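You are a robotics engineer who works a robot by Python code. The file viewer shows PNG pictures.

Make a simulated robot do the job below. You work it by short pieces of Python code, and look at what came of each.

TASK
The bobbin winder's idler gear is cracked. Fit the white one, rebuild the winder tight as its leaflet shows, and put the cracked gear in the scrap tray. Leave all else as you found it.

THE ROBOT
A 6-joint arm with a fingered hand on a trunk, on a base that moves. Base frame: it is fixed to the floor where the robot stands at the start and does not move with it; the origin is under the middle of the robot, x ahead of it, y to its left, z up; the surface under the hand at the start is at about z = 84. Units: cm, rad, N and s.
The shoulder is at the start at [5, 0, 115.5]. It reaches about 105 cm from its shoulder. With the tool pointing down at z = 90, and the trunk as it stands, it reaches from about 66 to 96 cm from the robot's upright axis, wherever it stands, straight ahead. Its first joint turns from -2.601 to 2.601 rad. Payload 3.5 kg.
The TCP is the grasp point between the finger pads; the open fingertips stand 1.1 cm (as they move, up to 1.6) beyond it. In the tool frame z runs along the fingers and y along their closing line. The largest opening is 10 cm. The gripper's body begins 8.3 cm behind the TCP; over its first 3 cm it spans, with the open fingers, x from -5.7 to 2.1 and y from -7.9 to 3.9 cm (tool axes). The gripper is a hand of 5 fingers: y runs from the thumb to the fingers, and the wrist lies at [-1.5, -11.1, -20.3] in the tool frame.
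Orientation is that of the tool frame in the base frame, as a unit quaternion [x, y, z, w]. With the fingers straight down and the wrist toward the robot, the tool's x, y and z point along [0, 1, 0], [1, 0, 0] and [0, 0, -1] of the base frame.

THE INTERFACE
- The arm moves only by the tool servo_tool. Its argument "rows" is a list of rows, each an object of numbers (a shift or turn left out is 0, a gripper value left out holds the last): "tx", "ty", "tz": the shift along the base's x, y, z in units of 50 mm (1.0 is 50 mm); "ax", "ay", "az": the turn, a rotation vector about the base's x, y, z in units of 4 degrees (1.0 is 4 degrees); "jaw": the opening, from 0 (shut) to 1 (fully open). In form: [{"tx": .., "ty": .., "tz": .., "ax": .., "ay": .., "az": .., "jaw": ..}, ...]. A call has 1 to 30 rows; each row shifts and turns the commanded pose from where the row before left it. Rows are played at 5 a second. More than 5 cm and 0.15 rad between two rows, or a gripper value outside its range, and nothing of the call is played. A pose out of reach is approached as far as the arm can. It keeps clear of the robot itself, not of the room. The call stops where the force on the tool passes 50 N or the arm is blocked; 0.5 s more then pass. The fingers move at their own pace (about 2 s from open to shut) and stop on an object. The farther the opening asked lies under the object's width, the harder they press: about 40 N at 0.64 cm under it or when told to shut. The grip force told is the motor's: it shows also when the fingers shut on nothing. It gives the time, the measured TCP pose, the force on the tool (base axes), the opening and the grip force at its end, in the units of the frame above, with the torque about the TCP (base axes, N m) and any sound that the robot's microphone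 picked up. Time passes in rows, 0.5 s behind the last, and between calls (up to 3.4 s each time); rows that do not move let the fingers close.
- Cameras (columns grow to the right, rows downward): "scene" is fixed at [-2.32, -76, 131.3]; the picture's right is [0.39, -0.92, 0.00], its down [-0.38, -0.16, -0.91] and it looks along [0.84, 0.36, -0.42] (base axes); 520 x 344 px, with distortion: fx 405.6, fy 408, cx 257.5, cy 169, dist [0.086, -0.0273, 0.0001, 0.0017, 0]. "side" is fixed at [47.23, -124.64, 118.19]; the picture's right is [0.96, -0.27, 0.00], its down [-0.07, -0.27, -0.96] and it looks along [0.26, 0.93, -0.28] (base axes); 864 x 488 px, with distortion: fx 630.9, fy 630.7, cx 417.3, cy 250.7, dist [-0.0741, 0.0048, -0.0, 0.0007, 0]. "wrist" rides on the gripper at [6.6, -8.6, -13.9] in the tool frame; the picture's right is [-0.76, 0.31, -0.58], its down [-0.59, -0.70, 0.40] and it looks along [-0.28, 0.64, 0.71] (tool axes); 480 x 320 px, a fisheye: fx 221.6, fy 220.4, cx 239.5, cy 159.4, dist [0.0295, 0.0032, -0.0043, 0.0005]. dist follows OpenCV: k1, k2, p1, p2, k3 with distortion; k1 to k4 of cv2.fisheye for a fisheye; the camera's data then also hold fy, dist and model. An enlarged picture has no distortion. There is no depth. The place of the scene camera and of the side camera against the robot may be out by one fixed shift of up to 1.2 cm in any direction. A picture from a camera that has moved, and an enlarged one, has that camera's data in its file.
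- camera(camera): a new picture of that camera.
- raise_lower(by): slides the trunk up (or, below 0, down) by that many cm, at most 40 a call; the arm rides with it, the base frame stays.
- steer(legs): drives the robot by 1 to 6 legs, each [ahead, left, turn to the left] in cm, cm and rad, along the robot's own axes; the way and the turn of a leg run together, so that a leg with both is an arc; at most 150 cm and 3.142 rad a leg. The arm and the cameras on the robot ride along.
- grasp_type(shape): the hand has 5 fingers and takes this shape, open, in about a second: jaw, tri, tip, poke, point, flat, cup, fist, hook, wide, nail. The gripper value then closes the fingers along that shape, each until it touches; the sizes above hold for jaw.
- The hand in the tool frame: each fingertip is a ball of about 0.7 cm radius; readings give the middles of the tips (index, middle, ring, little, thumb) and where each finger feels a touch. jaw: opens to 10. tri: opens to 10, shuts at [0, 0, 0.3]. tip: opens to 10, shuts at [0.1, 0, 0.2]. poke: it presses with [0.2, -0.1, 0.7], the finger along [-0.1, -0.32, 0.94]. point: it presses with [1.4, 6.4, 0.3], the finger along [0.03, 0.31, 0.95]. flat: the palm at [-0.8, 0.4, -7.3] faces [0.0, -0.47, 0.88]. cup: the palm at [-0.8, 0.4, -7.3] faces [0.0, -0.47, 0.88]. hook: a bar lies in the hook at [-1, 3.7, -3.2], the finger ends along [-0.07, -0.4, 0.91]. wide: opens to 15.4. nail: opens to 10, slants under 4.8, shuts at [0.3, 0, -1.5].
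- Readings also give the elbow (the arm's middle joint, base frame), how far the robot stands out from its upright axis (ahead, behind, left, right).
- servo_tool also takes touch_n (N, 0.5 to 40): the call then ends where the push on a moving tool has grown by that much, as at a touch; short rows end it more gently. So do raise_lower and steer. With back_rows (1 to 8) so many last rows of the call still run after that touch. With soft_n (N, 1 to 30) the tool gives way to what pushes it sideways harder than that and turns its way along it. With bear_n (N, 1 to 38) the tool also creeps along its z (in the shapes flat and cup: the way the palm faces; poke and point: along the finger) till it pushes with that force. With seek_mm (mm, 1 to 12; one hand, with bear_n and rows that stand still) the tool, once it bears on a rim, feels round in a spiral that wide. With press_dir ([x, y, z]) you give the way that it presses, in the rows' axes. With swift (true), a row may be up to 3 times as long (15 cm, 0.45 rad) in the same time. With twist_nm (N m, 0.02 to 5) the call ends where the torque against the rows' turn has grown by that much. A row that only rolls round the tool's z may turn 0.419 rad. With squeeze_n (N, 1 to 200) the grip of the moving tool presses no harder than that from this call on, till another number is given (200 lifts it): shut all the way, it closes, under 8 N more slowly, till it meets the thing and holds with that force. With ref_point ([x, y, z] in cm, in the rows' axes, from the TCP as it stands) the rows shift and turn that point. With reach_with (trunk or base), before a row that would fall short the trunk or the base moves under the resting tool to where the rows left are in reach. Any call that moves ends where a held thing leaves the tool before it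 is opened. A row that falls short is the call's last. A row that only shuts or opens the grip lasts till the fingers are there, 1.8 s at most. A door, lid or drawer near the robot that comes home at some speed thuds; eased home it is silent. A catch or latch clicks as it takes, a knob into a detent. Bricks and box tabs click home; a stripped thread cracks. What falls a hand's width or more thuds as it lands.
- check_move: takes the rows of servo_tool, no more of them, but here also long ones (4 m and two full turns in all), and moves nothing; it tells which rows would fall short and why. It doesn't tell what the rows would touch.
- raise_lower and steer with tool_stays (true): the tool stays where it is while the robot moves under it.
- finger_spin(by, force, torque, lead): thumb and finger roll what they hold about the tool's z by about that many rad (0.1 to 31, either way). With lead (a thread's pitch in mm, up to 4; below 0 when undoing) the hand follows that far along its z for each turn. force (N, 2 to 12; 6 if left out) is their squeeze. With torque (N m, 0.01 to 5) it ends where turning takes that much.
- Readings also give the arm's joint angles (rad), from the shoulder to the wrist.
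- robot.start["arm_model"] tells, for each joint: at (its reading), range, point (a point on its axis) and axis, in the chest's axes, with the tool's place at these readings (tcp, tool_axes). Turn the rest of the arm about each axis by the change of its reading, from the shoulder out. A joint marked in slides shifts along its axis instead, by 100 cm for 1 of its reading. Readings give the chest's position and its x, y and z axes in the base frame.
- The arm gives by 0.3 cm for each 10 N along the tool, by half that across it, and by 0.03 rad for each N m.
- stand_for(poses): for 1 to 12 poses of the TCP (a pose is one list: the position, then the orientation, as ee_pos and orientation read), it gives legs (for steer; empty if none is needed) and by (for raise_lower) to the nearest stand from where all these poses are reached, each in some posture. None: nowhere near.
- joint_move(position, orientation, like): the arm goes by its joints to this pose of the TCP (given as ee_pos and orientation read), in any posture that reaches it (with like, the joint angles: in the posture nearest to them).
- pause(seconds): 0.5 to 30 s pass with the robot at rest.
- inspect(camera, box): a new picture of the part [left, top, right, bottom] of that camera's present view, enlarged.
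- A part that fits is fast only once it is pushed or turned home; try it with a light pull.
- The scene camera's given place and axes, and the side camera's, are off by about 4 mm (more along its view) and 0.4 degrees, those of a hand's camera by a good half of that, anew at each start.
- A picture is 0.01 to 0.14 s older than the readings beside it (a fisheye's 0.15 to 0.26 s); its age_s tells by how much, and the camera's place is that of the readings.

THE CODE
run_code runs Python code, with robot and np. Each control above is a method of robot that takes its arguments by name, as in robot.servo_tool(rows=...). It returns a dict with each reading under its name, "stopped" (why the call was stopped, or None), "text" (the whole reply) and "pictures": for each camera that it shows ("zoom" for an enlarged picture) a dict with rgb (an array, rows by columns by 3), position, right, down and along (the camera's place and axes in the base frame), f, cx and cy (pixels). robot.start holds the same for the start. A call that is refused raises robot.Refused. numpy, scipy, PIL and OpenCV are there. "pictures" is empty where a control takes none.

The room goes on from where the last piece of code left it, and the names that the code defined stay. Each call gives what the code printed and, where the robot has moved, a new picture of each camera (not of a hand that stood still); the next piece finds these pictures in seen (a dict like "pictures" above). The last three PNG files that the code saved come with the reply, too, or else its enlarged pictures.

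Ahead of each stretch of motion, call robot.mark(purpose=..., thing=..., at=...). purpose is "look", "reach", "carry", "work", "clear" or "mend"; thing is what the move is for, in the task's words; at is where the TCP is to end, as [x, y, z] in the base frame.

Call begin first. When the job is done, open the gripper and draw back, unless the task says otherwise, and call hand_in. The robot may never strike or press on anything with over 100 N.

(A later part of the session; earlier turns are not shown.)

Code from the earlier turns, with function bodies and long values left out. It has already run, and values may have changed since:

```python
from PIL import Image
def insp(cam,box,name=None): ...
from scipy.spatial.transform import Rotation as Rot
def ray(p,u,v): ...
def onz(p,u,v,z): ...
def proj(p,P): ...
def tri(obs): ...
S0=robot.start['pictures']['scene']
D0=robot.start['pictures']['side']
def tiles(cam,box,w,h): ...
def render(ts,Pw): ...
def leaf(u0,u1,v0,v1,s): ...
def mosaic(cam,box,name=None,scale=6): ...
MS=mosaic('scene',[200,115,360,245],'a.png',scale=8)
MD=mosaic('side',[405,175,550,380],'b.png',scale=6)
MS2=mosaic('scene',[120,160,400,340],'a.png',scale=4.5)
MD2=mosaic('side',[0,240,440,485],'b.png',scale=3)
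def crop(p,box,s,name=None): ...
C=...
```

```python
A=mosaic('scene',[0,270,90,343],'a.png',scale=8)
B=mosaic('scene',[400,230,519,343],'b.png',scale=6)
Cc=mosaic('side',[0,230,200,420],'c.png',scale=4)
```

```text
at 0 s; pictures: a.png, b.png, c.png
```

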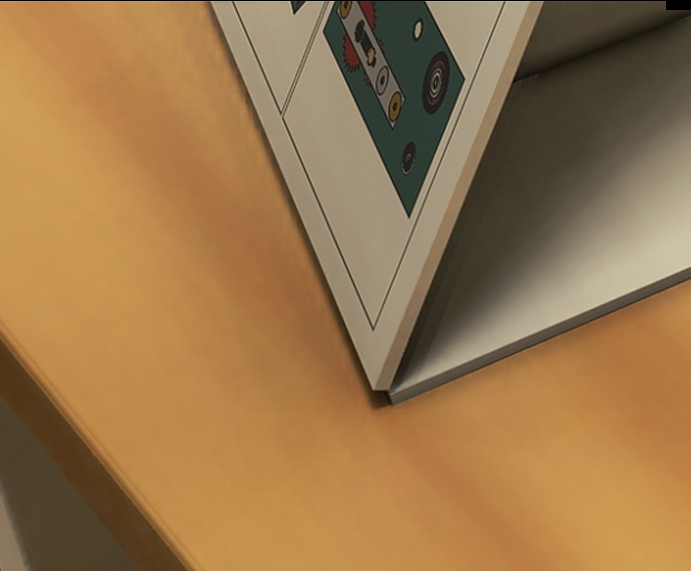

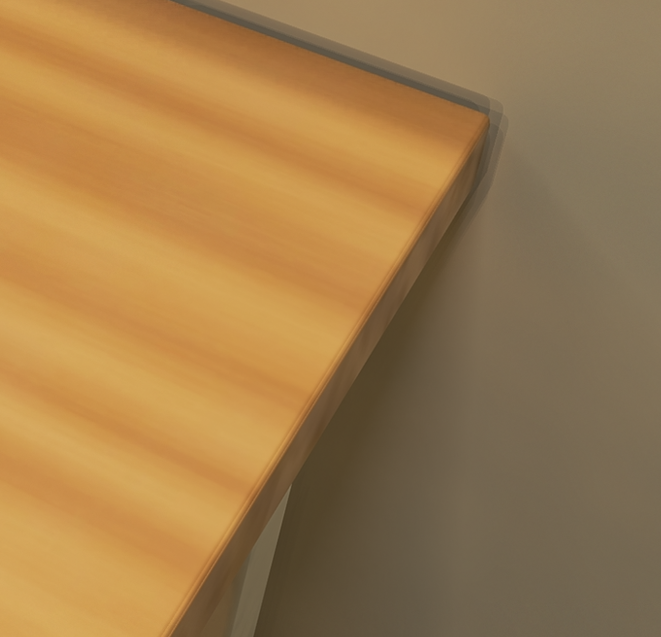

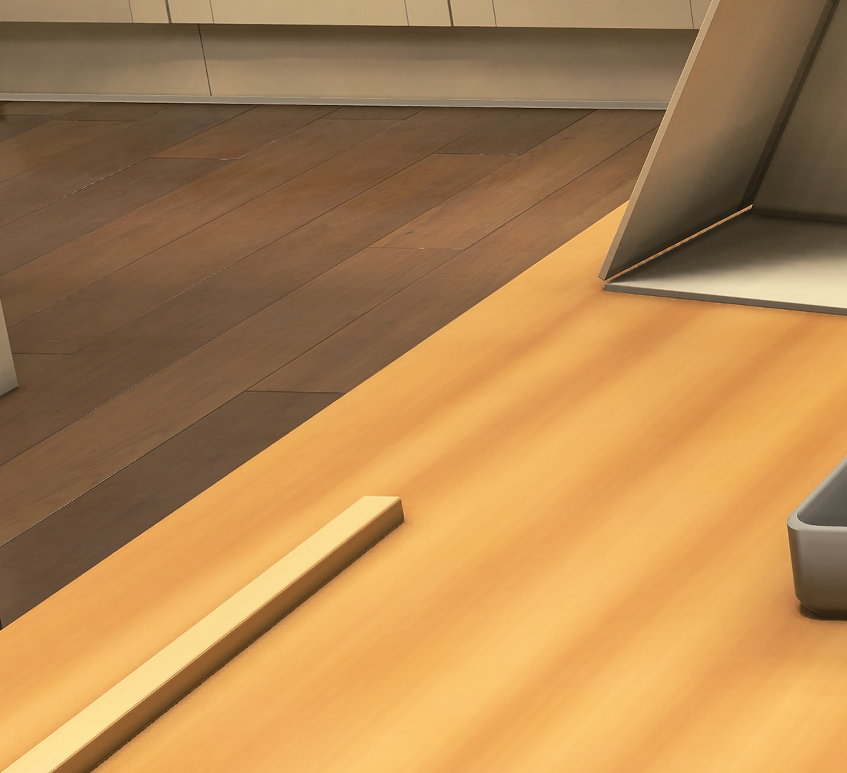

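```python
w=insp('wrist',[270,240,390,320],'a.png')
print({a:(b if a!='rgb' else b.shape) for a,b in w.items()})
w2=insp('wrist',[0,160,240,320],'b.png')
A=mosaic('side',[300,70,520,230],'c.png',scale=4)
```

```text
{'position': array([ 64.98,  16.69, 129.53]), 'right': array([ 0.306, -0.757,  0.577]), 'down': array([-0.703, -0.589, -0.399]), 'along': array([ 0.641, -0.284, -0.713]), 'f': 565.2, 'cx': -81.8, 'cy': -169.7, 'age_s': 0.189, 'rgb': (480, 480, 3)}
at 0 s; pictures: a.png, b.png, c.png
```

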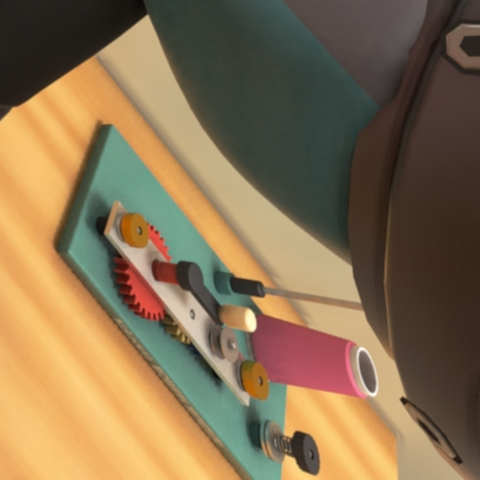

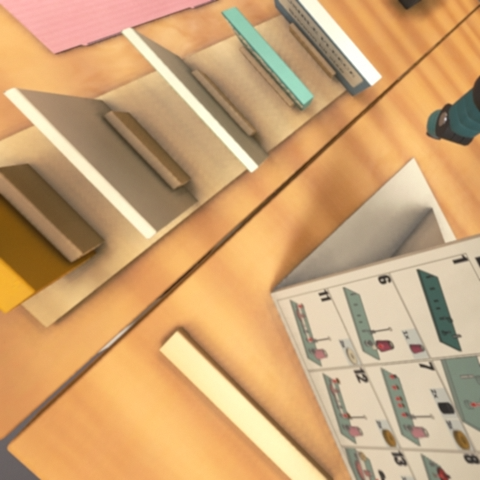

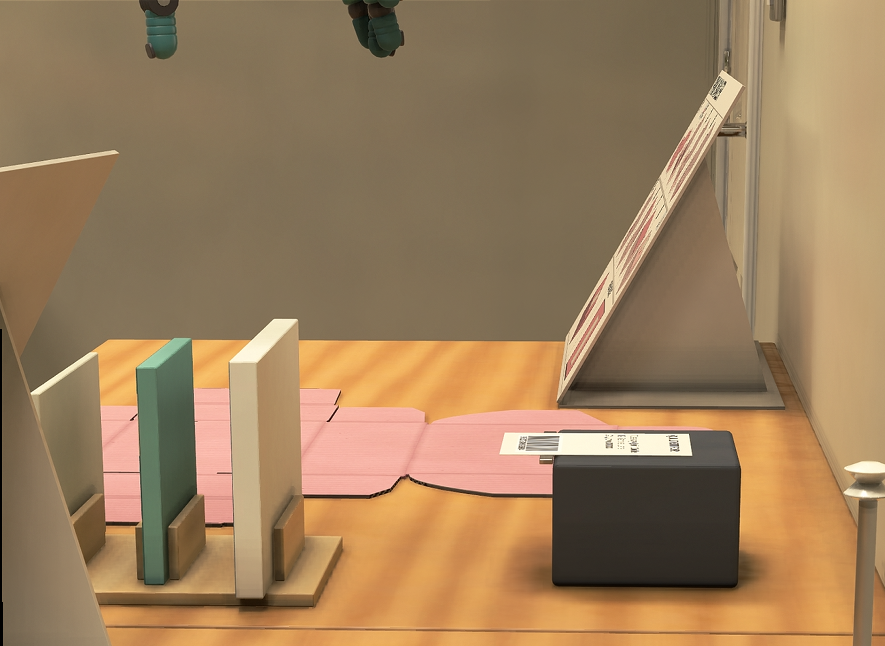

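```python
from PIL import ImageDraw
def tips_base(r):
    R=Rot.from_quat(r['orientation']).as_matrix()
    return np.array(r['ee_pos'])+np.array(r['fingertips'])@R.T
def draw(p,pts,name,rad=None,col=(255,0,0)):
    im=Image.fromarray(np.asarray(p['rgb']).astype(np.uint8)).copy(); d=ImageDraw.Draw(im)
    for P in pts:
        u,v=proj(p,P); 
        d.line([u-4,v,u+4,v],fill=col);d.line([u,v-4,u,v+4],fill=col)
        if rad:
            r=rad*p['f']/((np.array(P)-p['position'])@p['along']); d.ellipse([u-r,v-r,u+r,v+r],outline=col)
    im.save(name)
HS=mosaic('scene',[10,15,90,70],scale=10); HD=mosaic('side',[325,40,410,95],scale=10)
T0=tips_base(robot.start);print(T0)
draw(HS,T0,'a.png',.7);draw(HD,T0,'b.png',.7)
print(proj(HS,T0),proj(HD,T0))
WZ=w
draw(WZ,[tri(C[k])[0] for k in ['nutR','tens','spindle','knob','cone','bFL','brFL','brNR']],'c.png')
```

```text
[[ 79.15   10.72  115.587]
 [ 79.301   9.029 115.2  ]
 [ 79.33    7.3   115.622]
 [ 78.867   5.813 117.744]
 [ 67.81   10.1   115.382]]
[[559.448 281.497]
 [616.187 299.916]
 [665.318 286.879]
 [681.76  206.389]
 [211.328 357.662]] [[682.063 413.963]
 [707.717 434.512]
 [728.352 415.247]
 [722.605 309.166]
 [155.934 427.632]]
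at 0 s; pictures: a.png, b.png, c.png
```

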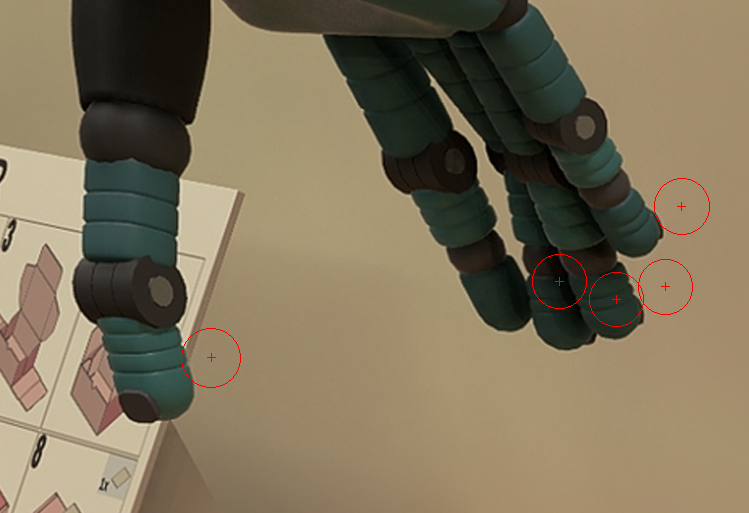

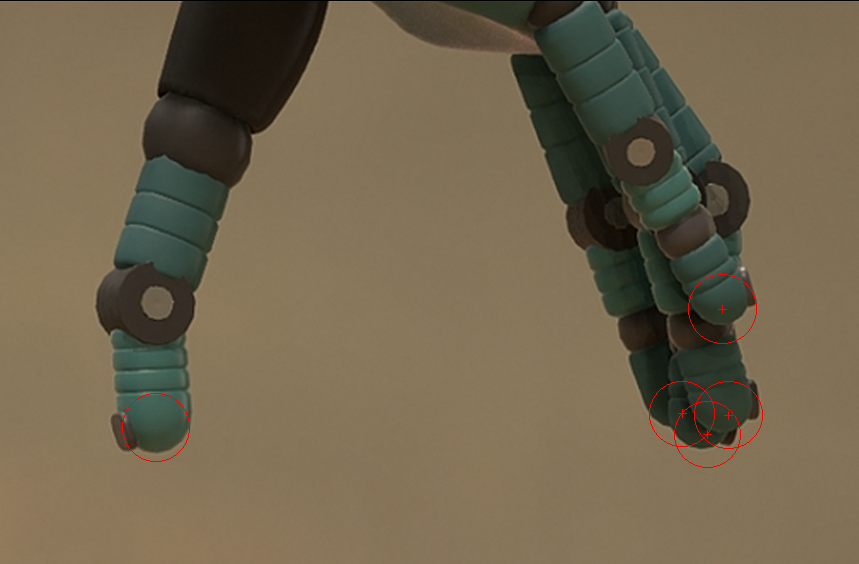

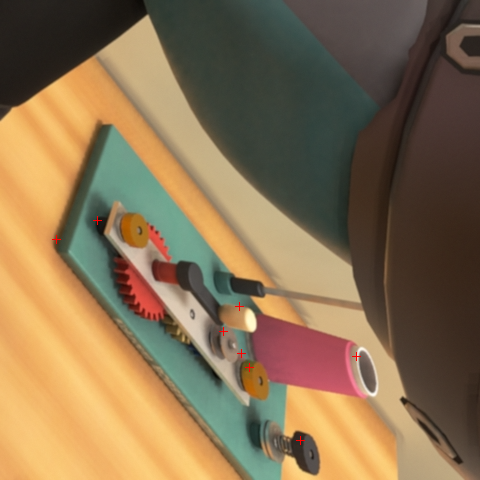

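```python
from scipy.optimize import least_squares
def camname(p):
    pos=np.array(p['position'])
    if np.linalg.norm(pos-S0['position'])<.01: return 'scene'
    if np.linalg.norm(pos-D0['position'])<.01: return 'side'
    return 'wrist'
CAL={k:np.zeros(6) for k in ['scene','side','wrist']}
def cor(p,cal=None):
    cal=cal or CAL
    if p.get('corrected'): return p
    c=cal[camname(p)]
    M=np.array([p['right'],p['down'],p['along']],float).T
    q=dict(p); M2=M@Rot.from_rotvec(c[3:]).as_matrix()
    q['position']=np.array(p['position'])+M@c[:3]; q['right'],q['down'],q['along']=M2.T; q['corrected']=True
    return q
OBS={k:list(v) for k,v in C.items() if k not in ('bar1a','bar1b','bar2a','bar2b')}
OBS['nutL']=[(MS,211,421),(WZ,139,231)]
OBS['pin']=[(MS,477,577),(WZ,192,314)]
for k,uv in dict(nutR=(260,380),tens=(311,453),spindle=(231,344),knob=(247,320),cone=(366,371),bFL=(59,249),brFL=(104,232)).items(): OBS[k].append((WZ,*uv))
OBS['TL']=[(S0,51,85),(D0,329,107)]
KN=[]
for P,a,b in zip(T0,[(502,303),(561,320),(612,310),(633,229),(158,388)],[(681,402),(704,419),(722,405),(719,297),(157,418)]):
    KN+=[(P,HS,*a,.2),(P,HD,*b,.2)]
def rres(p,u,v,P):
    uv=proj(p,P); d=np.linalg.norm(P-p['position'])
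    dd=(P-p['position'])@p['along'] if p.get('model')!='fisheye' else d
    return (uv-[u,v])*dd/p['f']
EXTRA=[]
def BA(verbose=True):
    global CAL,PT
    keys=list(OBS); x0=np.concatenate([CAL['scene'],CAL['side'],CAL['wrist'],np.zeros(3)]+[tri([(cor(o[0]),o[1],o[2]) for o in OBS[k]])[0] for k in keys])
    Ms={k:np.array([p['right'],p['down'],p['along']]).T for k,p in [('scene',S0),('side',D0)]}
    def f(x):
        cal={'scene':x[:6],'side':x[6:12],'wrist':x[12:18]}; sh=x[18:21]; P=dict(zip(keys,x[21:].reshape(-1,3)))
        r=[]
        for k in ('scene','side'):
            r+=list((cal[k][:3]-Ms[k].T@sh)/[.3,.3,.5])+list(cal[k][3:]/.005)
        r+=list(cal['wrist'][:3]/.18)+list(cal['wrist'][3:]/.003)+list(sh/.6)
        cache={}
        def cc(p):
            if id(p) not in cache: cache[id(p)]=cor(p,cal)
            return cache[id(p)]
        for k in keys:
            for o in OBS[k]:
                p=o[0]; dist=np.linalg.norm(P[k]-p['position'])
                s=(0.05+dist*.003) if camname(p)=='wrist' else (.05 if p['f']>1500 else .25)
                if len(o)>3: s=o[3]
                r+=list(rres(cc(p),o[1],o[2],P[k])/s)
        for Pk,p,u,v,s in KN: r+=list(rres(cc(p),u,v,Pk)/s)
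        r+=[(P['nutL'][2]-P['nutR'][2])/.03,(P['bNL'][2]-P['bNR'][2])/.06,(P['bNL'][2]-P['bFL'][2])/.06,(P['brNR'][2]-P['brFL'][2])/.04,(P['pin'][2]-P['brFL'][2])/.1]
        d=(P['nutL']-P['nutR'])[:2]; d/=np.linalg.norm(d)
        for k in ('pin','spindle'): e=(P[k]-P['nutR'])[:2]; r.append((d[0]*e[1]-d[1]*e[0])/.03)
        for g in EXTRA: r+=list(g(P))
        return np.array(r)
    s=least_squares(f,x0,loss='soft_l1',f_scale=2,x_scale=np.r_[[1,1,1,.01,.01,.01]*3,np.ones(len(x0)-18)])
    x=s.x; CAL={'scene':x[:6],'side':x[6:12],'wrist':x[12:18]}; PT=dict(zip(keys,x[21:].reshape(-1,3)))
    if verbose:
        print('cost',s.cost,'shift',x[18:21]); 
        for k in CAL: print(k,CAL[k][:3],np.degrees(CAL[k][3:]))
        for k in keys: print(k,PT[k],[np.round(np.linalg.norm(rres(cor(o[0]),o[1],o[2],PT[k])),2).item() for o in OBS[k]])
        print('known',[np.round(np.linalg.norm(rres(cor(p),u,v,Pk)),2).item() for Pk,p,u,v,s_ in KN])
BA()
```

```text
cost 13.903785830274852 shift [ 0.037 -0.273 -0.014]
scene [ 0.308 -0.232 -0.011] [0.164 0.429 0.22 ]
side [ 0.013  0.351 -0.341] [-0.023  0.017  0.023]
wrist [ 0.198 -0.051  0.08 ] [ 0.153  0.037 -0.132]
mast [ 79.999 -52.888 103.589] [0.01, 0.01]
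nutR [ 72.835 -52.094  90.32 ] [0.02, 0.0, 0.18]
tens [ 69.443 -58.083  91.122] [0.02, 0.01, 0.22]
spindle [ 74.325 -47.654  90.663] [0.01, 0.02, 0.12]
knob [ 75.699 -43.554  94.69 ] [0.0, 0.01, 0.17]
cone [ 76.636 -59.847  96.004] [0.01, 0.02, 0.19]
bNL [ 65.089 -61.418  85.877] [0.08, 0.05]
bNR [ 78.154 -65.771  85.867] [0.04, 0.04]
bFL [ 75.453 -30.505  85.858] [0.03, 0.03, 0.7]
brNR [ 73.907 -53.87   88.522] [0.0, 0.0]
brFL [ 77.8   -32.497  88.523] [0.01, 0.01, 0.32]
white [ 53.476 -69.678  85.416] [0.01, 0.01]
redb [ 77.804 -18.728  85.266] [0.01, 0.01]
lf [ 46.578 -38.149  84.4  ] [0.03, 0.03]
nutL [ 78.778 -34.331  90.323] [0.01, 0.1]
pin [ 75.351 -44.572  88.574] [0.01, 0.16]
TL [ 64.009   0.52  110.454] [0.04, 0.04]
known [0.18, 0.07, 0.16, 0.03, 0.07, 0.13, 0.08, 0.06, 0.1, 0.12]
at 0 s; pictures: none, as the robot has not moved
```

```python
def setframe():
    global U,N,TH
    d=(PT['nutL']-PT['nutR'])[:2]; d/=np.linalg.norm(d)
    U=np.array([d[0],d[1],0]);N=np.array([d[1],-d[0],0]);TH=np.arctan2(N[1],N[0])
setframe()
def ab(P): P=np.asarray(P,float); return np.array([P@N,P@U,P[2]])
def xyz(a,b,z): return a*N+b*U+np.array([0,0,z])
print(np.degrees(TH))
for k in PT: print(k,ab(PT[k]))
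def oz(p,u,v,z): return ab(onz(cor(p),u,v,z))
ZT=84.2
for nm,p,u,v in [('front1',D0,0,380),('front2',D0,140,283),('wall1',D0,638,487),('wall2',D0,527,227),('cornerBack',B,489,118),('rightEdge',B,160,636),('frontS',S0,0,320)]:
    print(nm,oz(p,u,v,ZT))
print('TR',ab(tri([(cor(S0),125,139),(cor(D0),209,125)])[0]),'BR',ab(tri([(cor(S0),50,321),(cor(D0),140,299)])[0]))
print('back leg'); 
for z in (78,74,70,66,62,58): print(oz(B,291,487,z),oz(B,255,636,z))
A=mosaic('scene',[0,300,86,343],'a.png',scale=8)
im=np.clip((A['rgb']/255.)**0.6*255,0,255).astype(np.uint8); Image.fromarray(im).save('a.png')
```

```text
-18.49916596094633
mast [ 92.647 -24.772 103.589]
nutR [ 85.6   -26.292  90.32 ]
tens [ 84.284 -33.048  91.122]
spindle [ 85.605 -21.609  90.663]
knob [ 85.607 -17.285  94.69 ]
cone [ 91.665 -32.439  96.004]
bNL [ 81.213 -37.592  85.877]
bNR [ 94.984 -37.575  85.867]
bFL [81.233 -4.988 85.858]
brNR [ 87.181 -27.636  88.522]
brFL [84.091 -6.133 88.523]
white [ 72.821 -49.11   85.416]
redb [79.726  6.927 85.266]
lf [ 56.276 -21.399  84.4  ]
nutL [85.6   -7.562 90.323]
pin [ 85.6   -18.361  88.574]
TL [ 60.536  20.802 110.454]
front1 [ 33.279 -43.636  84.2  ]
front2 [33.77  -9.674 84.2  ]
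wall1 [100.584 -58.299  84.2  ]
wall2 [101.333  31.264  84.2  ]
cornerBack [100.6   -62.479  84.2  ]
rightEdge [ 71.974 -62.424  84.2  ]
frontS [ 33.029 -11.394  84.2  ]
TR [ 52.176 -20.821 110.572] BR [ 37.658 -17.595  84.422]
back leg
[ 86.774 -61.879  78.   ] [ 80.241 -63.041  78.   ]
[ 91.602 -61.049  74.   ] [ 84.581 -62.298  74.   ]
[ 96.43  -60.219  70.   ] [ 88.921 -61.555  70.   ]
[101.258 -59.39   66.   ] [ 93.26  -60.812  66.   ]
[106.085 -58.56   62.   ] [ 97.6   -60.069  62.   ]
[110.913 -57.73   58.   ] [101.939 -59.326  58.   ]
at 0 s; pictures: a.png
```

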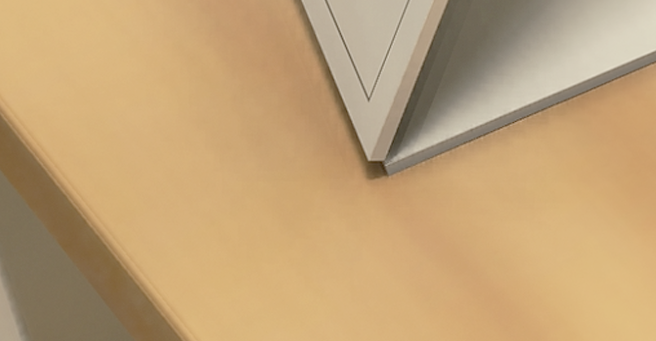

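```python
robot.mark(purpose='reach',thing='crank of the bobbin winder',at=list(map(float,xyz(85.6,-12.9,92.6))))
r=robot.grasp_type(shape='tip'); print(r['text'])
r=robot.raise_lower(by=6); print(r['text'])
```

```text
time: 0.9
ee_pos: [73.58, 10.11, 115.63]
orientation: [0.707, 0.707, 0.0, 0.001]
force: [-0.2, 0.3, -0.2]
wrist_torque: [0.02, -0.01, 0.0]
finger_gap: 9.94
grip_force: 0.0
shape: tip
fingertips: [[0.08, 5.48, -0.02], [-0.93, -1.0, -3.0], [-2.39, -1.43, -3.52], [-3.51, -1.25, -4.11], [-0.01, -5.8, 0.23]]
joint angles: [-0.147, 1.909, 0.0, 0.136, -0.094, -1.269, 0.145]
elbow: [53.34, 7.16, 132.74]
trunk travel left (down, up): [-65.0, 6.0]
robot x, y, heading: [0.12, -0.14, 0.006]
stands out: [80.0, 31.0, 31.0, 31.0]
chest position: [-0.07, 0.15, 115.47]
chest axes: [[1.0, 0.0, 0.0006], [0.0, 1.0, -0.0008], [-0.0006, 0.0008, 1.0]]
time: 2.2
ee_pos: [73.56, 9.99, 121.48]
orientation: [0.707, 0.707, 0.0, 0.001]
force: [0.3, 0.8, -0.4]
wrist_torque: [0.02, 0.0, 0.01]
finger_gap: 9.94
grip_force: 0.1
shape: tip
fingertips: [[0.08, 5.48, -0.02], [-0.8, -1.22, -3.23], [-2.44, -1.69, -4.1], [-3.36, -1.52, -4.85], [-0.01, -5.8, 0.23]]
joint angles: [-0.147, 1.904, 0.0, 0.134, -0.093, -1.264, 0.145]
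elbow: [53.1, 7.26, 138.83]
trunk travel left (down, up): [-71.0, 0.0]
robot x, y, heading: [0.12, -0.14, 0.006]
stands out: [80.0, 31.0, 31.0, 31.0]
chest position: [-0.09, 0.11, 121.67]
chest axes: [[1.0, 0.0, 0.0005], [0.0, 1.0, -0.0009], [-0.0005, 0.0009, 1.0]]
at 2 s; pictures: scene, wrist, side
```

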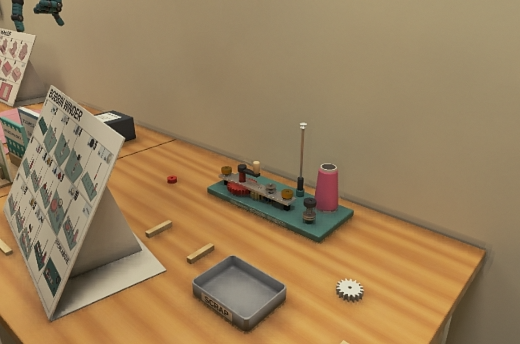

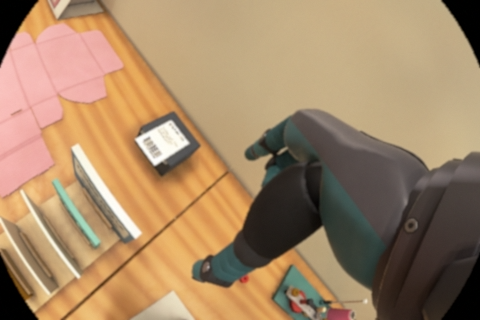

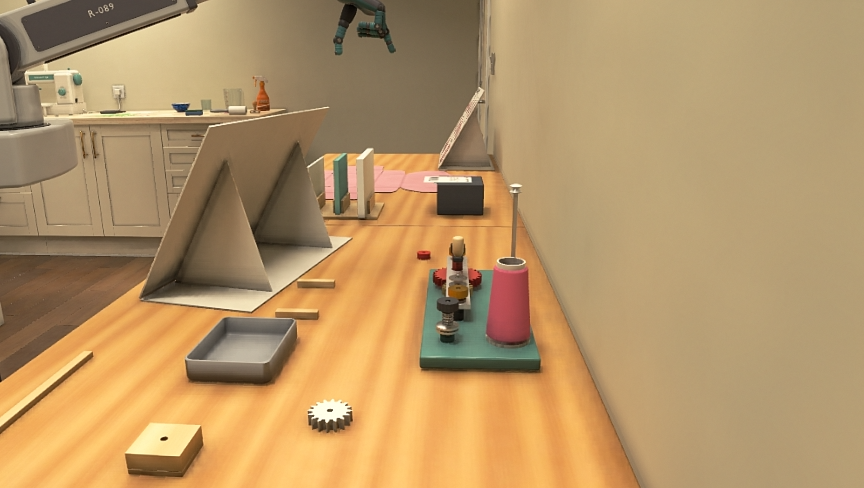

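```python
r=robot.steer(legs=[[0,0,float(TH)],[2.5,-52,0]]); print(r['text'])
print(ab(list(r['robot x, y, heading'][:2])+[0]), ab(r['ee_pos']), ab(r['chest position']))
```

```text
time: 10.2
ee_pos: [60.56, -55.24, 121.62]
orientation: [0.819, 0.574, 0.0, 0.001]
force: [0.0, 0.1, -0.1]
wrist_torque: [-0.01, -0.01, 0.03]
finger_gap: 9.94
grip_force: 0.1
shape: tip
fingertips: [[0.08, 5.48, -0.02], [-0.8, -1.22, -3.23], [-2.44, -1.69, -4.1], [-3.36, -1.52, -4.85], [-0.01, -5.8, 0.23]]
joint angles: [-0.147, 1.904, 0.0, 0.134, -0.093, -1.265, 0.145]
elbow: [40.48, -50.83, 138.77]
trunk travel left (down, up): [-71.3, -0.3]
robot x, y, heading: [-11.94, -39.62, -0.352]
stands out: [80.0, 33.0, 31.6, 31.2]
chest position: [-11.85, -39.22, 121.79]
chest axes: [[0.9394, -0.3429, 0.0006], [0.3429, 0.9394, -0.0008], [-0.0002, 0.001, 1.0]]
stops so far: 1
stopped in leg 2: the robot was blocked (the scanner: something stands in the base's way); the commanded pose is now the measured one
[  1.248 -41.361   0.   ] [ 74.958 -33.171 121.62 ] [  1.206 -40.953 121.79 ]
at 10 s; pictures: scene, wrist, side
```

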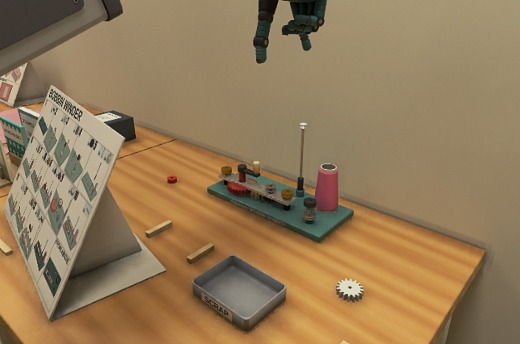

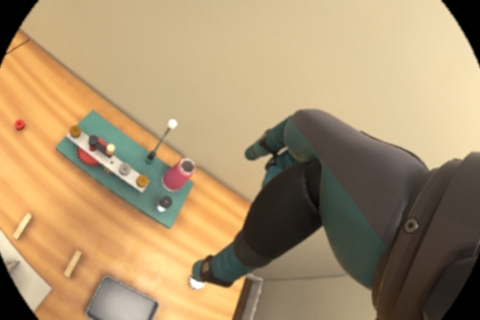

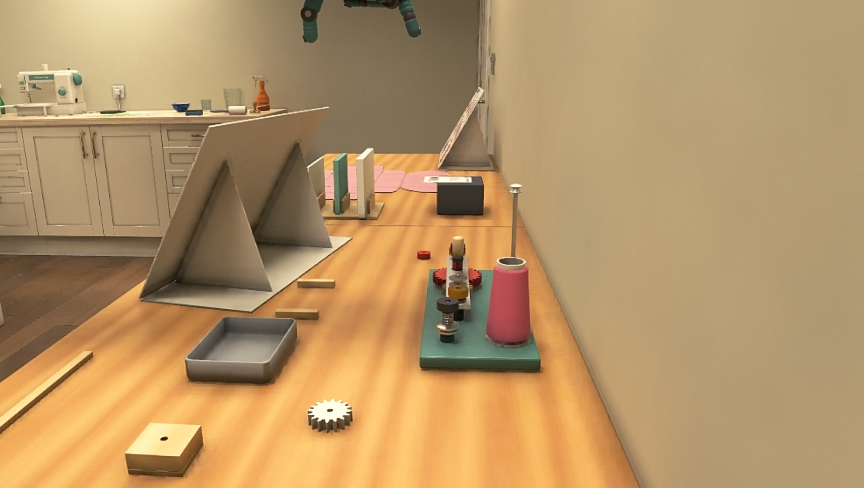

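```python
R1=r
A1=mosaic('scene',[0,0,130,90],'a.png',scale=8)
W1=seen['wrist']
wz=insp('wrist',[220,240,400,320],'b.png')
WZ2=insp('wrist',[50,100,200,230],'c.png')
```

```text
at 10 s; pictures: a.png, b.png, c.png
```

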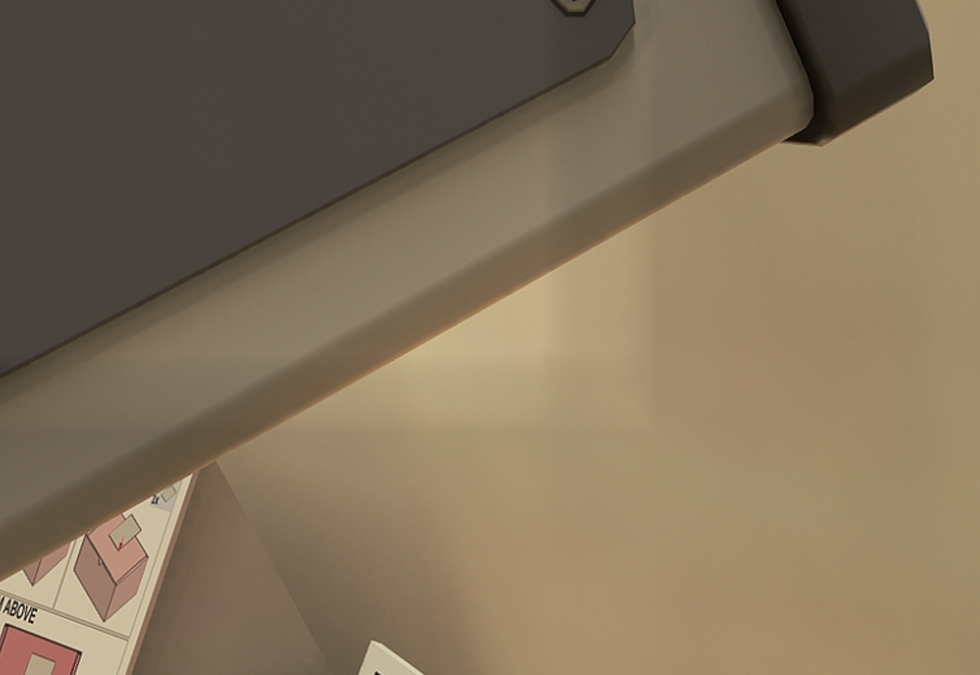

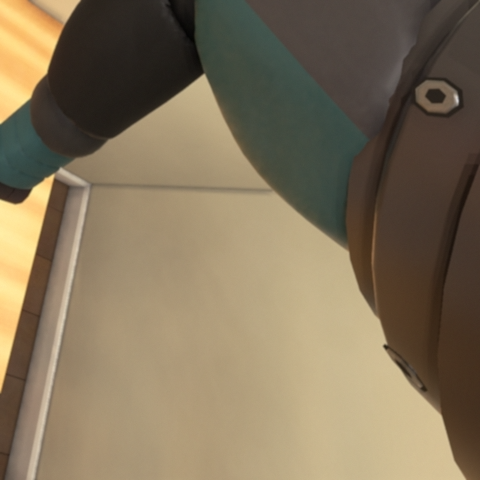

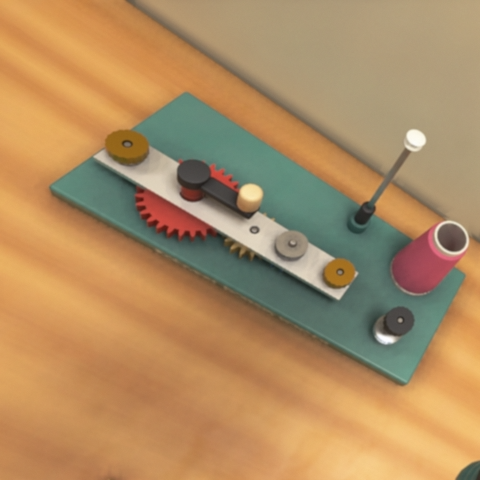

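```python
def vcam(base,box,scale):
    f=base['f']*scale;c=[]
    for (u,v) in [(box[0],box[1]),(box[2],box[3])]:
        o,d=ray(base,u,v); c.append([d@base['right']/(d@base['along']),d@base['down']/(d@base['along'])])
    c=np.array(c)
    return dict(position=np.array(base['position'],float),right=base['right'],down=base['down'],along=base['along'],f=f,cx=-c[0,0]*f,cy=-c[0,1]*f)
def armframe(r):
    Cx=np.array(r['chest axes']).T; S=np.array(r['chest position'])+Cx@[5.06,-.1,.03]
    Wc=np.array(r['ee_pos'])+Rot.from_quat(r['orientation']).apply([-1.52,-11.11,-20.29])
    X=(Wc-S)/np.linalg.norm(Wc-S); Y=np.cross([0,0,1],X);Y/=np.linalg.norm(Y); return S,np.array([X,Y,np.cross(X,Y)]),np.linalg.norm(Wc-S)
def inarm(p,r):
    S,M,L=armframe(r); q=dict(cor(p)); q['position']=M@(q['position']-S)
    for k in('right','down','along'): q[k]=M@q[k]
    return q
V0=vcam(D0,[0,0,430,235],3)
a0=inarm(V0,robot.start);a1=inarm(A1,R1)
print('screw',tri([(a0,576,130),(a1,573,-5)]),'collar',tri([(a0,650,148),(a1,932,78)]),armframe(R1)[2])
def ony(p,u,v,y):
    o,d=ray(p,u,v);return o+d*(y-o[1])/d[1]
for y in(-3,-4): print(ony(a0,652,133,y),ony(a0,876,58,y),ony(a0,598,14,y),ony(a0,900,48,0))
print(oz(wz,45,350,0),oz(wz,72,190,0))
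for k,uv in dict(nutL=(127,144),nutR=(340,273),tens=(400,321),spindle=(292,243),knob=(250,193),cone=(451,237),pin=(254.5,230),mast=(415,139),bFL=(51,188),bNL=(405,381),brFL=(93,156),brNR=(358,276)).items(): OBS[k].append((WZ2,*uv))
OBS['hub']=[(MS,335,406),(WZ2,193,171),(WZ,190,277)]
BA(); setframe(); print(np.degrees(TH))
for k in PT: print(k,ab(PT[k]))
```

```text
screw (array([32.332, -4.406, -2.454]), [0.07, 0.07]) collar (array([35.868, -4.245, -4.687]), [0.08, 0.08]) 61.29847596143009
[36.51 -3.   -3.86] [51.099 -3.    -3.979] [36.416 -3.     3.165] [53.479  0.    -3.851]
[36.401 -4.    -3.872] [50.875 -4.    -3.99 ] [36.308 -4.     3.097] [53.479  0.    -3.851]
[  55.419 -134.91     0.   ] [  98.468 -132.03     0.   ]
cost 17.49064082270115 shift [-0.075 -0.509 -0.081]
scene [ 0.489 -0.078 -0.242] [0.184 0.396 0.25 ]
side [-0.026  0.527 -0.639] [0.007 0.036 0.032]
wrist [ 0.22  -0.126 -0.062] [ 0.156  0.01  -0.082]
mast [ 79.964 -53.069 103.517] [0.01, 0.01, 0.02]
nutR [ 72.78  -52.271  90.226] [0.02, 0.01, 0.19, 0.06]
tens [ 69.379 -58.274  91.028] [0.02, 0.02, 0.23, 0.06]
spindle [ 74.28  -47.817  90.568] [0.01, 0.02, 0.1, 0.1]
knob [ 75.659 -43.708  94.605] [0.01, 0.01, 0.13, 0.06]
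cone [ 76.596 -60.035  95.914] [0.01, 0.01, 0.22, 0.07]
bNL [ 65.039 -61.595  85.767] [0.07, 0.06, 0.27]
bNR [ 78.111 -65.965  85.756] [0.04, 0.04]
bFL [ 75.42  -30.634  85.759] [0.02, 0.03, 0.72, 0.17]
brNR [ 73.84  -54.061  88.429] [0.01, 0.01, 0.27]
brFL [ 77.778 -32.616  88.429] [0.02, 0.01, 0.32, 0.04]
white [ 53.383 -69.887  85.307] [0.01, 0.01]
redb [ 77.784 -18.812  85.17 ] [0.01, 0.01]
lf [ 46.484 -38.294  84.3  ] [0.03, 0.03]
nutL [ 78.768 -34.454  90.228] [0.01, 0.11, 0.03]
pin [ 75.315 -44.727  88.477] [0.01, 0.17, 0.04]
TL [ 63.966   0.472 110.422] [0.04, 0.04]
hub [ 77.16  -39.413  92.243] [0.01, 0.03, 0.23]
known [0.16, 0.08, 0.14, 0.02, 0.05, 0.14, 0.1, 0.08, 0.11, 0.13]
-18.577567610319047
mast [ 92.704 -24.828 103.517]
nutR [ 85.641 -26.36   90.226]
tens [ 84.329 -33.134  91.028]
spindle [ 85.644 -21.661  90.568]
knob [ 85.642 -17.327  94.605]
cone [ 91.732 -32.504  95.914]
bNL [ 81.273 -37.665  85.767]
bNR [ 95.057 -37.643  85.756]
bFL [81.25  -5.01  85.759]
brNR [ 87.216 -27.72   88.429]
brFL [84.116 -6.138 88.429]
white [ 72.866 -49.239  85.307]
redb [79.725  6.949 85.17 ]
lf [ 56.262 -21.489  84.3  ]
nutL [85.641 -7.564 90.228]
pin [ 85.641 -18.402  88.477]
TL [ 60.483  20.826 110.422]
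hub [ 85.696 -12.777  92.243]
at 10 s; pictures: none, as the robot has not moved
```

```python
ZU=np.array([0,0,1.])
def Rof(psi,tilt=0,pitch=0):
    p=np.radians(psi);t=np.radians(tilt)
    y=np.cos(p)*N+np.sin(p)*U; z=-ZU; x=np.cross(y,z)
    z2=z*np.cos(t)+x*np.sin(t); x2=np.cross(y,z2)
    R=Rot.from_matrix(np.array([x2,y,z2]).T)
    return R*Rot.from_rotvec([np.radians(pitch),0,0])
class St: pass
st=St(); st.r=R1; st.p=np.array(R1['ee_pos'],float); st.R=Rot.from_quat(R1['orientation']); st.jaw=1.0
LEAF=np.array([xyz(52.2,-20.9,110.55)*(1-t)+xyz(60.5,20.8,110.55)*t for t in np.linspace(0,1,30)]+[xyz(52.2,-20.9,110.55)*(1-t)+xyz(37.7,-17.7,84.3)*t for t in np.linspace(0,1,20)])
def clear(p,R):
    r=st.r; Cx=np.array(r['chest axes']).T; S=np.array(r['chest position'])+Cx@[5.06,-.1,.03]
    Wc=p+R.apply([-1.52,-11.11,-20.29]); L=np.linalg.norm(Wc-S); X=(Wc-S)/L; Y=np.cross(ZU,X);Y/=np.linalg.norm(Y); Z=np.cross(X,Y)
    q=(LEAF-S)@np.array([X,Y,Z]).T
    hw=np.where(q[:,0]<37,4.5,3.7);hh=np.where(q[:,0]<37,5.2,4.0)
    d=np.sqrt(np.maximum(np.abs(q[:,1])-hw,0)**2+np.maximum(np.abs(q[:,2])-hh,0)**2+np.maximum(q[:,0]-L,0)**2)
    d2=np.linalg.norm(LEAF-Wc,axis=1)-6.5
    return min(d.min(),d2.min()),L
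def plan(wps,v=3.2,w=0.11,ease=True,blend=1.5,jaw=None,jaw_at=(0,1),nmin=2,hold=0):
    """wps: list of (pos base, Rot). Returns rows and poses."""
    P=[st.p]+[np.array(a,float) for a,b in wps]; Rs=[st.R]+[b for a,b in wps]
    R0=Rs[0]; V=[(R*R0.inv()).as_rotvec() for R in Rs]
    X=np.hstack([np.array(P),np.array(V)*(v/w)])
    seg=np.maximum(np.linalg.norm(np.diff(X[:,:3],axis=0),axis=1),np.linalg.norm(np.diff(X[:,3:],axis=0),axis=1))+1e-9
    s=np.r_[0,np.cumsum(seg)]; L=s[-1]
    n=max(nmin,int(np.ceil(L/v*(1.3 if ease else 1))))
    t=np.linspace(0,1,n+1)
    if ease:
        tt=np.linspace(0,1,401); sp=np.clip(np.minimum(tt,1-tt)/.23,0.02,1); cs=np.r_[0,np.cumsum((sp[1:]+sp[:-1])/2)]; t=np.interp(t,tt,cs/cs[-1])
    out=[]
    for si in t*L:
        h=min(blend,si,L-si); ss=np.linspace(si-h,si+h,9)
        out.append(np.array([np.interp(ss,s,X[:,k]).mean() for k in range(6)]))
    poses=[(o[:3],Rot.from_rotvec(o[3:]*w/v)*R0) for o in out]
    rows=[]
    for i in range(n):
        d=(poses[i+1][0]-poses[i][0])/5; a=np.degrees((poses[i+1][1]*poses[i][1].inv()).as_rotvec())/4
        row=dict(tx=float(d[0]),ty=float(d[1]),tz=float(d[2]),ax=float(a[0]),ay=float(a[1]),az=float(a[2]))
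        if jaw is not None:
            f=np.clip(((i+1)/n-jaw_at[0])/max(jaw_at[1]-jaw_at[0],1e-6),0,1)
            if f>0: row['jaw']=float(st.jaw+(jaw-st.jaw)*f)
        rows.append(row)
    rows+=[dict(tx=0.0)]*hold
    return rows,poses
def psi_of(R):
    y=R.apply([0,1,0]); return np.degrees(np.arctan2(y@U,y@N))
def pinch(r=None):
    T=tips_base(r or st.r); return (T[0]+T[4])/2
def show(r=None):
    r=r or st.r; R=Rot.from_quat(r['orientation']); T=tips_base(r)
    print('t',r['time'],'tcp',ab(r['ee_pos']),'cmd',ab(st.p),'psi %.1f'%psi_of(R),'F',ab(r['force']),'T',ab(r['wrist_torque']),'gap',r['finger_gap'],'grip',r['grip_force'],'chest z',r['chest position'][2])
    print('   idx',ab(T[0]),'thumb',ab(T[4]),'mid',ab((T[0]+T[4])/2),'clear %.1f L %.1f'%clear(np.array(r['ee_pos']),R))
    known=('time','ee_pos','orientation','force:','wrist_torque','finger_gap','grip_force','shape','fingertips:','joint angles','elbow','trunk travel','robot x','stands out','chest ')
    for l in r['text'].split('\n'):
        if not l.startswith(known): print('   >',l)
def sync(r):
    st.r=r; st.p=np.array(r['ee_pos'],float); st.R=Rot.from_quat(r['orientation'])
def play(rows,poses=None,resync=False,quiet=False,**kw):
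    r=robot.servo_tool(rows=rows,**kw); st.r=r
    for row in rows:
        st.p=st.p+5*np.array([row.get('tx',0),row.get('ty',0),row.get('tz',0)])
        st.R=Rot.from_rotvec(np.radians(4*np.array([row.get('ax',0),row.get('ay',0),row.get('az',0)])))*st.R
        if 'jaw' in row: st.jaw=row['jaw']
    if r['stopped'] or resync: sync(r)
    if not quiet: show(r)
    return r
def go(wps,dry=False,servo={},**kw):
    rows,poses=plan(wps,**kw)
    cl=np.array([clear(*p) for p in poses])
    if dry or cl[:,0].min()<1.2 or cl[:,1].max()>81.1 or cl[:,1].min()<48.3 or len(rows)>30:
        print('DRY rows',len(rows),'min clear %.1f'%cl[:,0].min(),'L %.1f..%.1f'%(cl[:,1].min(),cl[:,1].max()))
        if len(rows)<=30: print(robot.check_move(rows=rows)['text'].split('\n')[0])
        if not dry: raise RuntimeError('path not safe')
        return
    return play(rows,**servo)
def mark(purpose,thing,a,b,z): robot.mark(purpose=purpose,thing=thing,at=[float(x) for x in xyz(a,b,z)])
for nm,(a,b,z,psi,tilt) in dict(crank=(85.67,-12.8,92.4,30,0),nutL=(85.64,-7.56,90.3,65,0),nutL2=(85.64,-7.56,90.3,55,0),nutL3=(85.64,-7.56,90.3,73,0),nutL4=(85.64,-7.56,90.3,45,0),bob=(85.64,-21.66,90.2,-10,0),bob2=(85.64,-21.66,90.2,0,0),nutR=(85.64,-26.36,90.3,-25,0),nutR2=(85.64,-26.36,90.3,-15,0),bridge=(85.64,-16.96,88.9,0,10),idler=(85.64,-18.4,87.9,0,0),idler2=(85.64,-18.4,87.9,22.5,0),white=(72.9,-49.2,85.6,0,0),tray=(60,-37,86,40,0)).items():
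    print(nm,'clear %.1f L %.1f'%clear(xyz(a,b,z),Rof(psi,tilt)))
go([(xyz(85.67,-12.8,99),Rof(30)),(xyz(85.67,-12.8,96.3),Rof(30))],jaw=.38,dry=True)
```

```text
crank clear 2.5 L 74.3
nutL clear 2.5 L 80.2
nutL2 clear 1.7 L 78.7
nutL3 clear 3.0 L 81.5
nutL4 clear 0.7 L 77.4
bob clear 2.9 L 71.9
bob2 clear 4.2 L 71.5
nutR clear 4.2 L 71.9
nutR2 clear 5.4 L 71.0
bridge clear 3.4 L 72.1
idler clear 2.0 L 72.7
idler2 clear 5.0 L 73.0
white clear 24.1 L 58.5
tray clear 18.3 L 48.9
DRY rows 15 min clear 4.4 L 61.3..73.9
every row is in reach
at 10 s; pictures: scene, wrist, side
```

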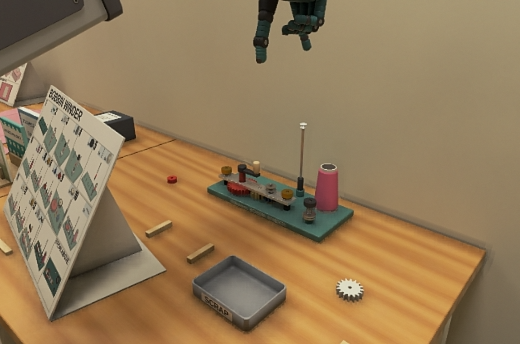

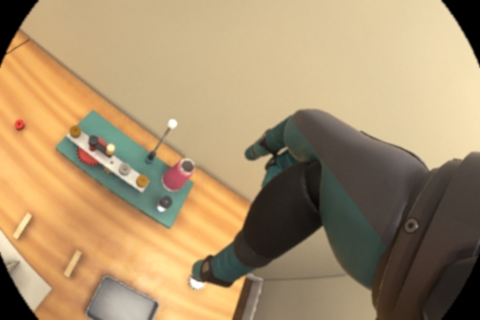

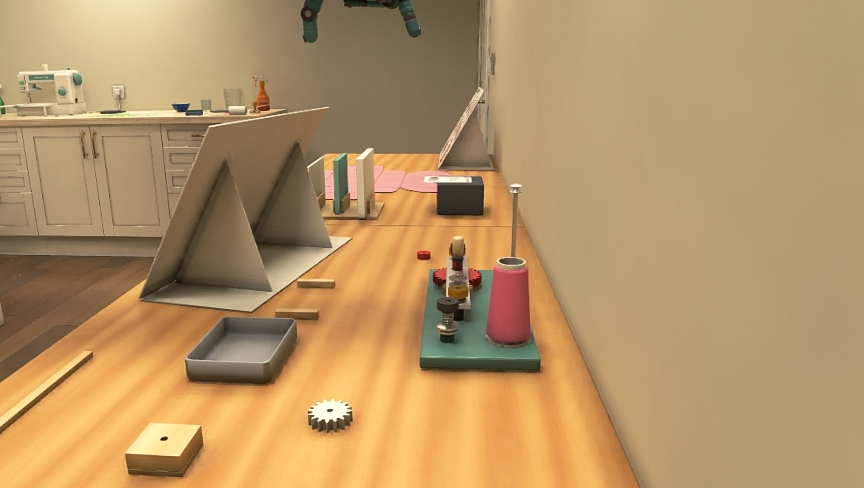

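```python
mark('reach','crank',85.67,-12.8,92.4)
r=go([(xyz(85.67,-12.8,99),Rof(30)),(xyz(85.67,-12.8,95.3),Rof(30))],jaw=.38)
print(r['fingertips'],r['joint angles'])
def look(cam,P,half,name=None,scale=None,pts=None,rad=None):
    """sharp picture round the ab-point P, half = half width in cm"""
    Pw=xyz(*P)
    if cam=='wrist':
        w=robot.camera(camera='wrist')['pictures']['wrist']; c=proj(cor(w),Pw); h=half*w['f']/np.linalg.norm(Pw-w['position'])
        box=[int(max(0,c[0]-h)),int(max(0,c[1]-h)),int(min(480,c[0]+h)),int(min(320,c[1]+h))]
        p=insp('wrist',box)
        if scale: p=crop(p,(0,0,p['rgb'].shape[1],p['rgb'].shape[0]),scale)
    else:
        base={'scene':S0,'side':D0}[cam]; c=proj(cor(base),Pw); h=half*base['f']/((Pw-base['position'])@base['along'])
        H,Wd=base['rgb'].shape[:2]
        box=[int(max(0,c[0]-h)),int(max(0,c[1]-h*.75)),int(min(Wd-1,c[0]+h)),int(min(H-1,c[1]+h*.75))]
        w,hh={'scene':(86,57),'side':(144,81)}[cam]
        if box[2]-box[0]<=w-4 and box[3]-box[1]<=hh-4:
            x0=int(np.clip(c[0]-w/2,0,Wd-w));y0=int(np.clip(c[1]-hh/2,0,H-hh)); ts=[insp(cam,[x0,y0,x0+w,y0+hh])]
        else: ts=tiles(cam,[box[0]-2,box[1]-2,box[2],box[3]],w,hh)
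        p=vcam(base,box,(scale or 800)/(2*h)); W=int(scale or 800); Hh=int(W*.75)
        Uu,V=np.meshgrid(np.arange(W),np.arange(Hh))
        p['rgb']=render(ts,p['position']+100*(p['along']+((Uu-p['cx'])/p['f'])[...,None]*p['right']+((V-p['cy'])/p['f'])[...,None]*p['down']))
    if name:
        if pts is not None: draw(cor(p),pts,name,rad)
        else: Image.fromarray(np.asarray(p['rgb']).astype(np.uint8)).save(name)
    return p
T=tips_base(r);R2=r
s2=look('scene',(85.67,-13.5,94),6,'a.png',pts=[T[0],T[4]],rad=.7)
d2=look('side',(85.67,-13.5,94),6,'b.png',pts=[T[0],T[4]],rad=.7)
w2=look('wrist',(85.67,-12.8,93),7,'c.png',scale=1.6,pts=[T[0],T[4],PT['hub'],PT['nutL'],PT['knob']],rad=.7)
print(proj(cor(s2),T[[0,4]]),proj(cor(d2),T[[0,4]]),proj(cor(w2),T[[0,4]]))
```

```text
t 14.3 tcp [ 85.619 -12.8    95.46 ] cmd [ 85.67 -12.8   95.3 ] psi 29.7 F [-0.572  1.074  0.4  ] T [-0.038 -0.013  0.03 ] gap 3.54 grip 0.0 chest z 121.79
   idx [ 87.77  -11.507  94.991] thumb [ 83.374 -14.093  95.309] mid [ 85.572 -12.8    95.15 ] clear 3.8 L 73.9
   > joints allow a turn about the tool's z of: [1.571, -0.873]
   > stops so far: 1
[[0.06, 2.51, 0.46], [-0.8, -1.22, -3.23], [-2.32, -1.7, -4.06], [-3.31, -1.54, -4.9], [-0.01, -2.59, 0.16]] [-0.325, 1.491, 0.0, 0.26, 0.169, -0.866, -0.291]
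[[401.402 178.169]
 [325.86  286.752]] [[538.361 206.706]
 [249.529 224.05 ]] [[500.035 215.947]
 [419.929 435.208]]
at 14 s; pictures: scene, wrist, side, a.png, b.png, c.png
```

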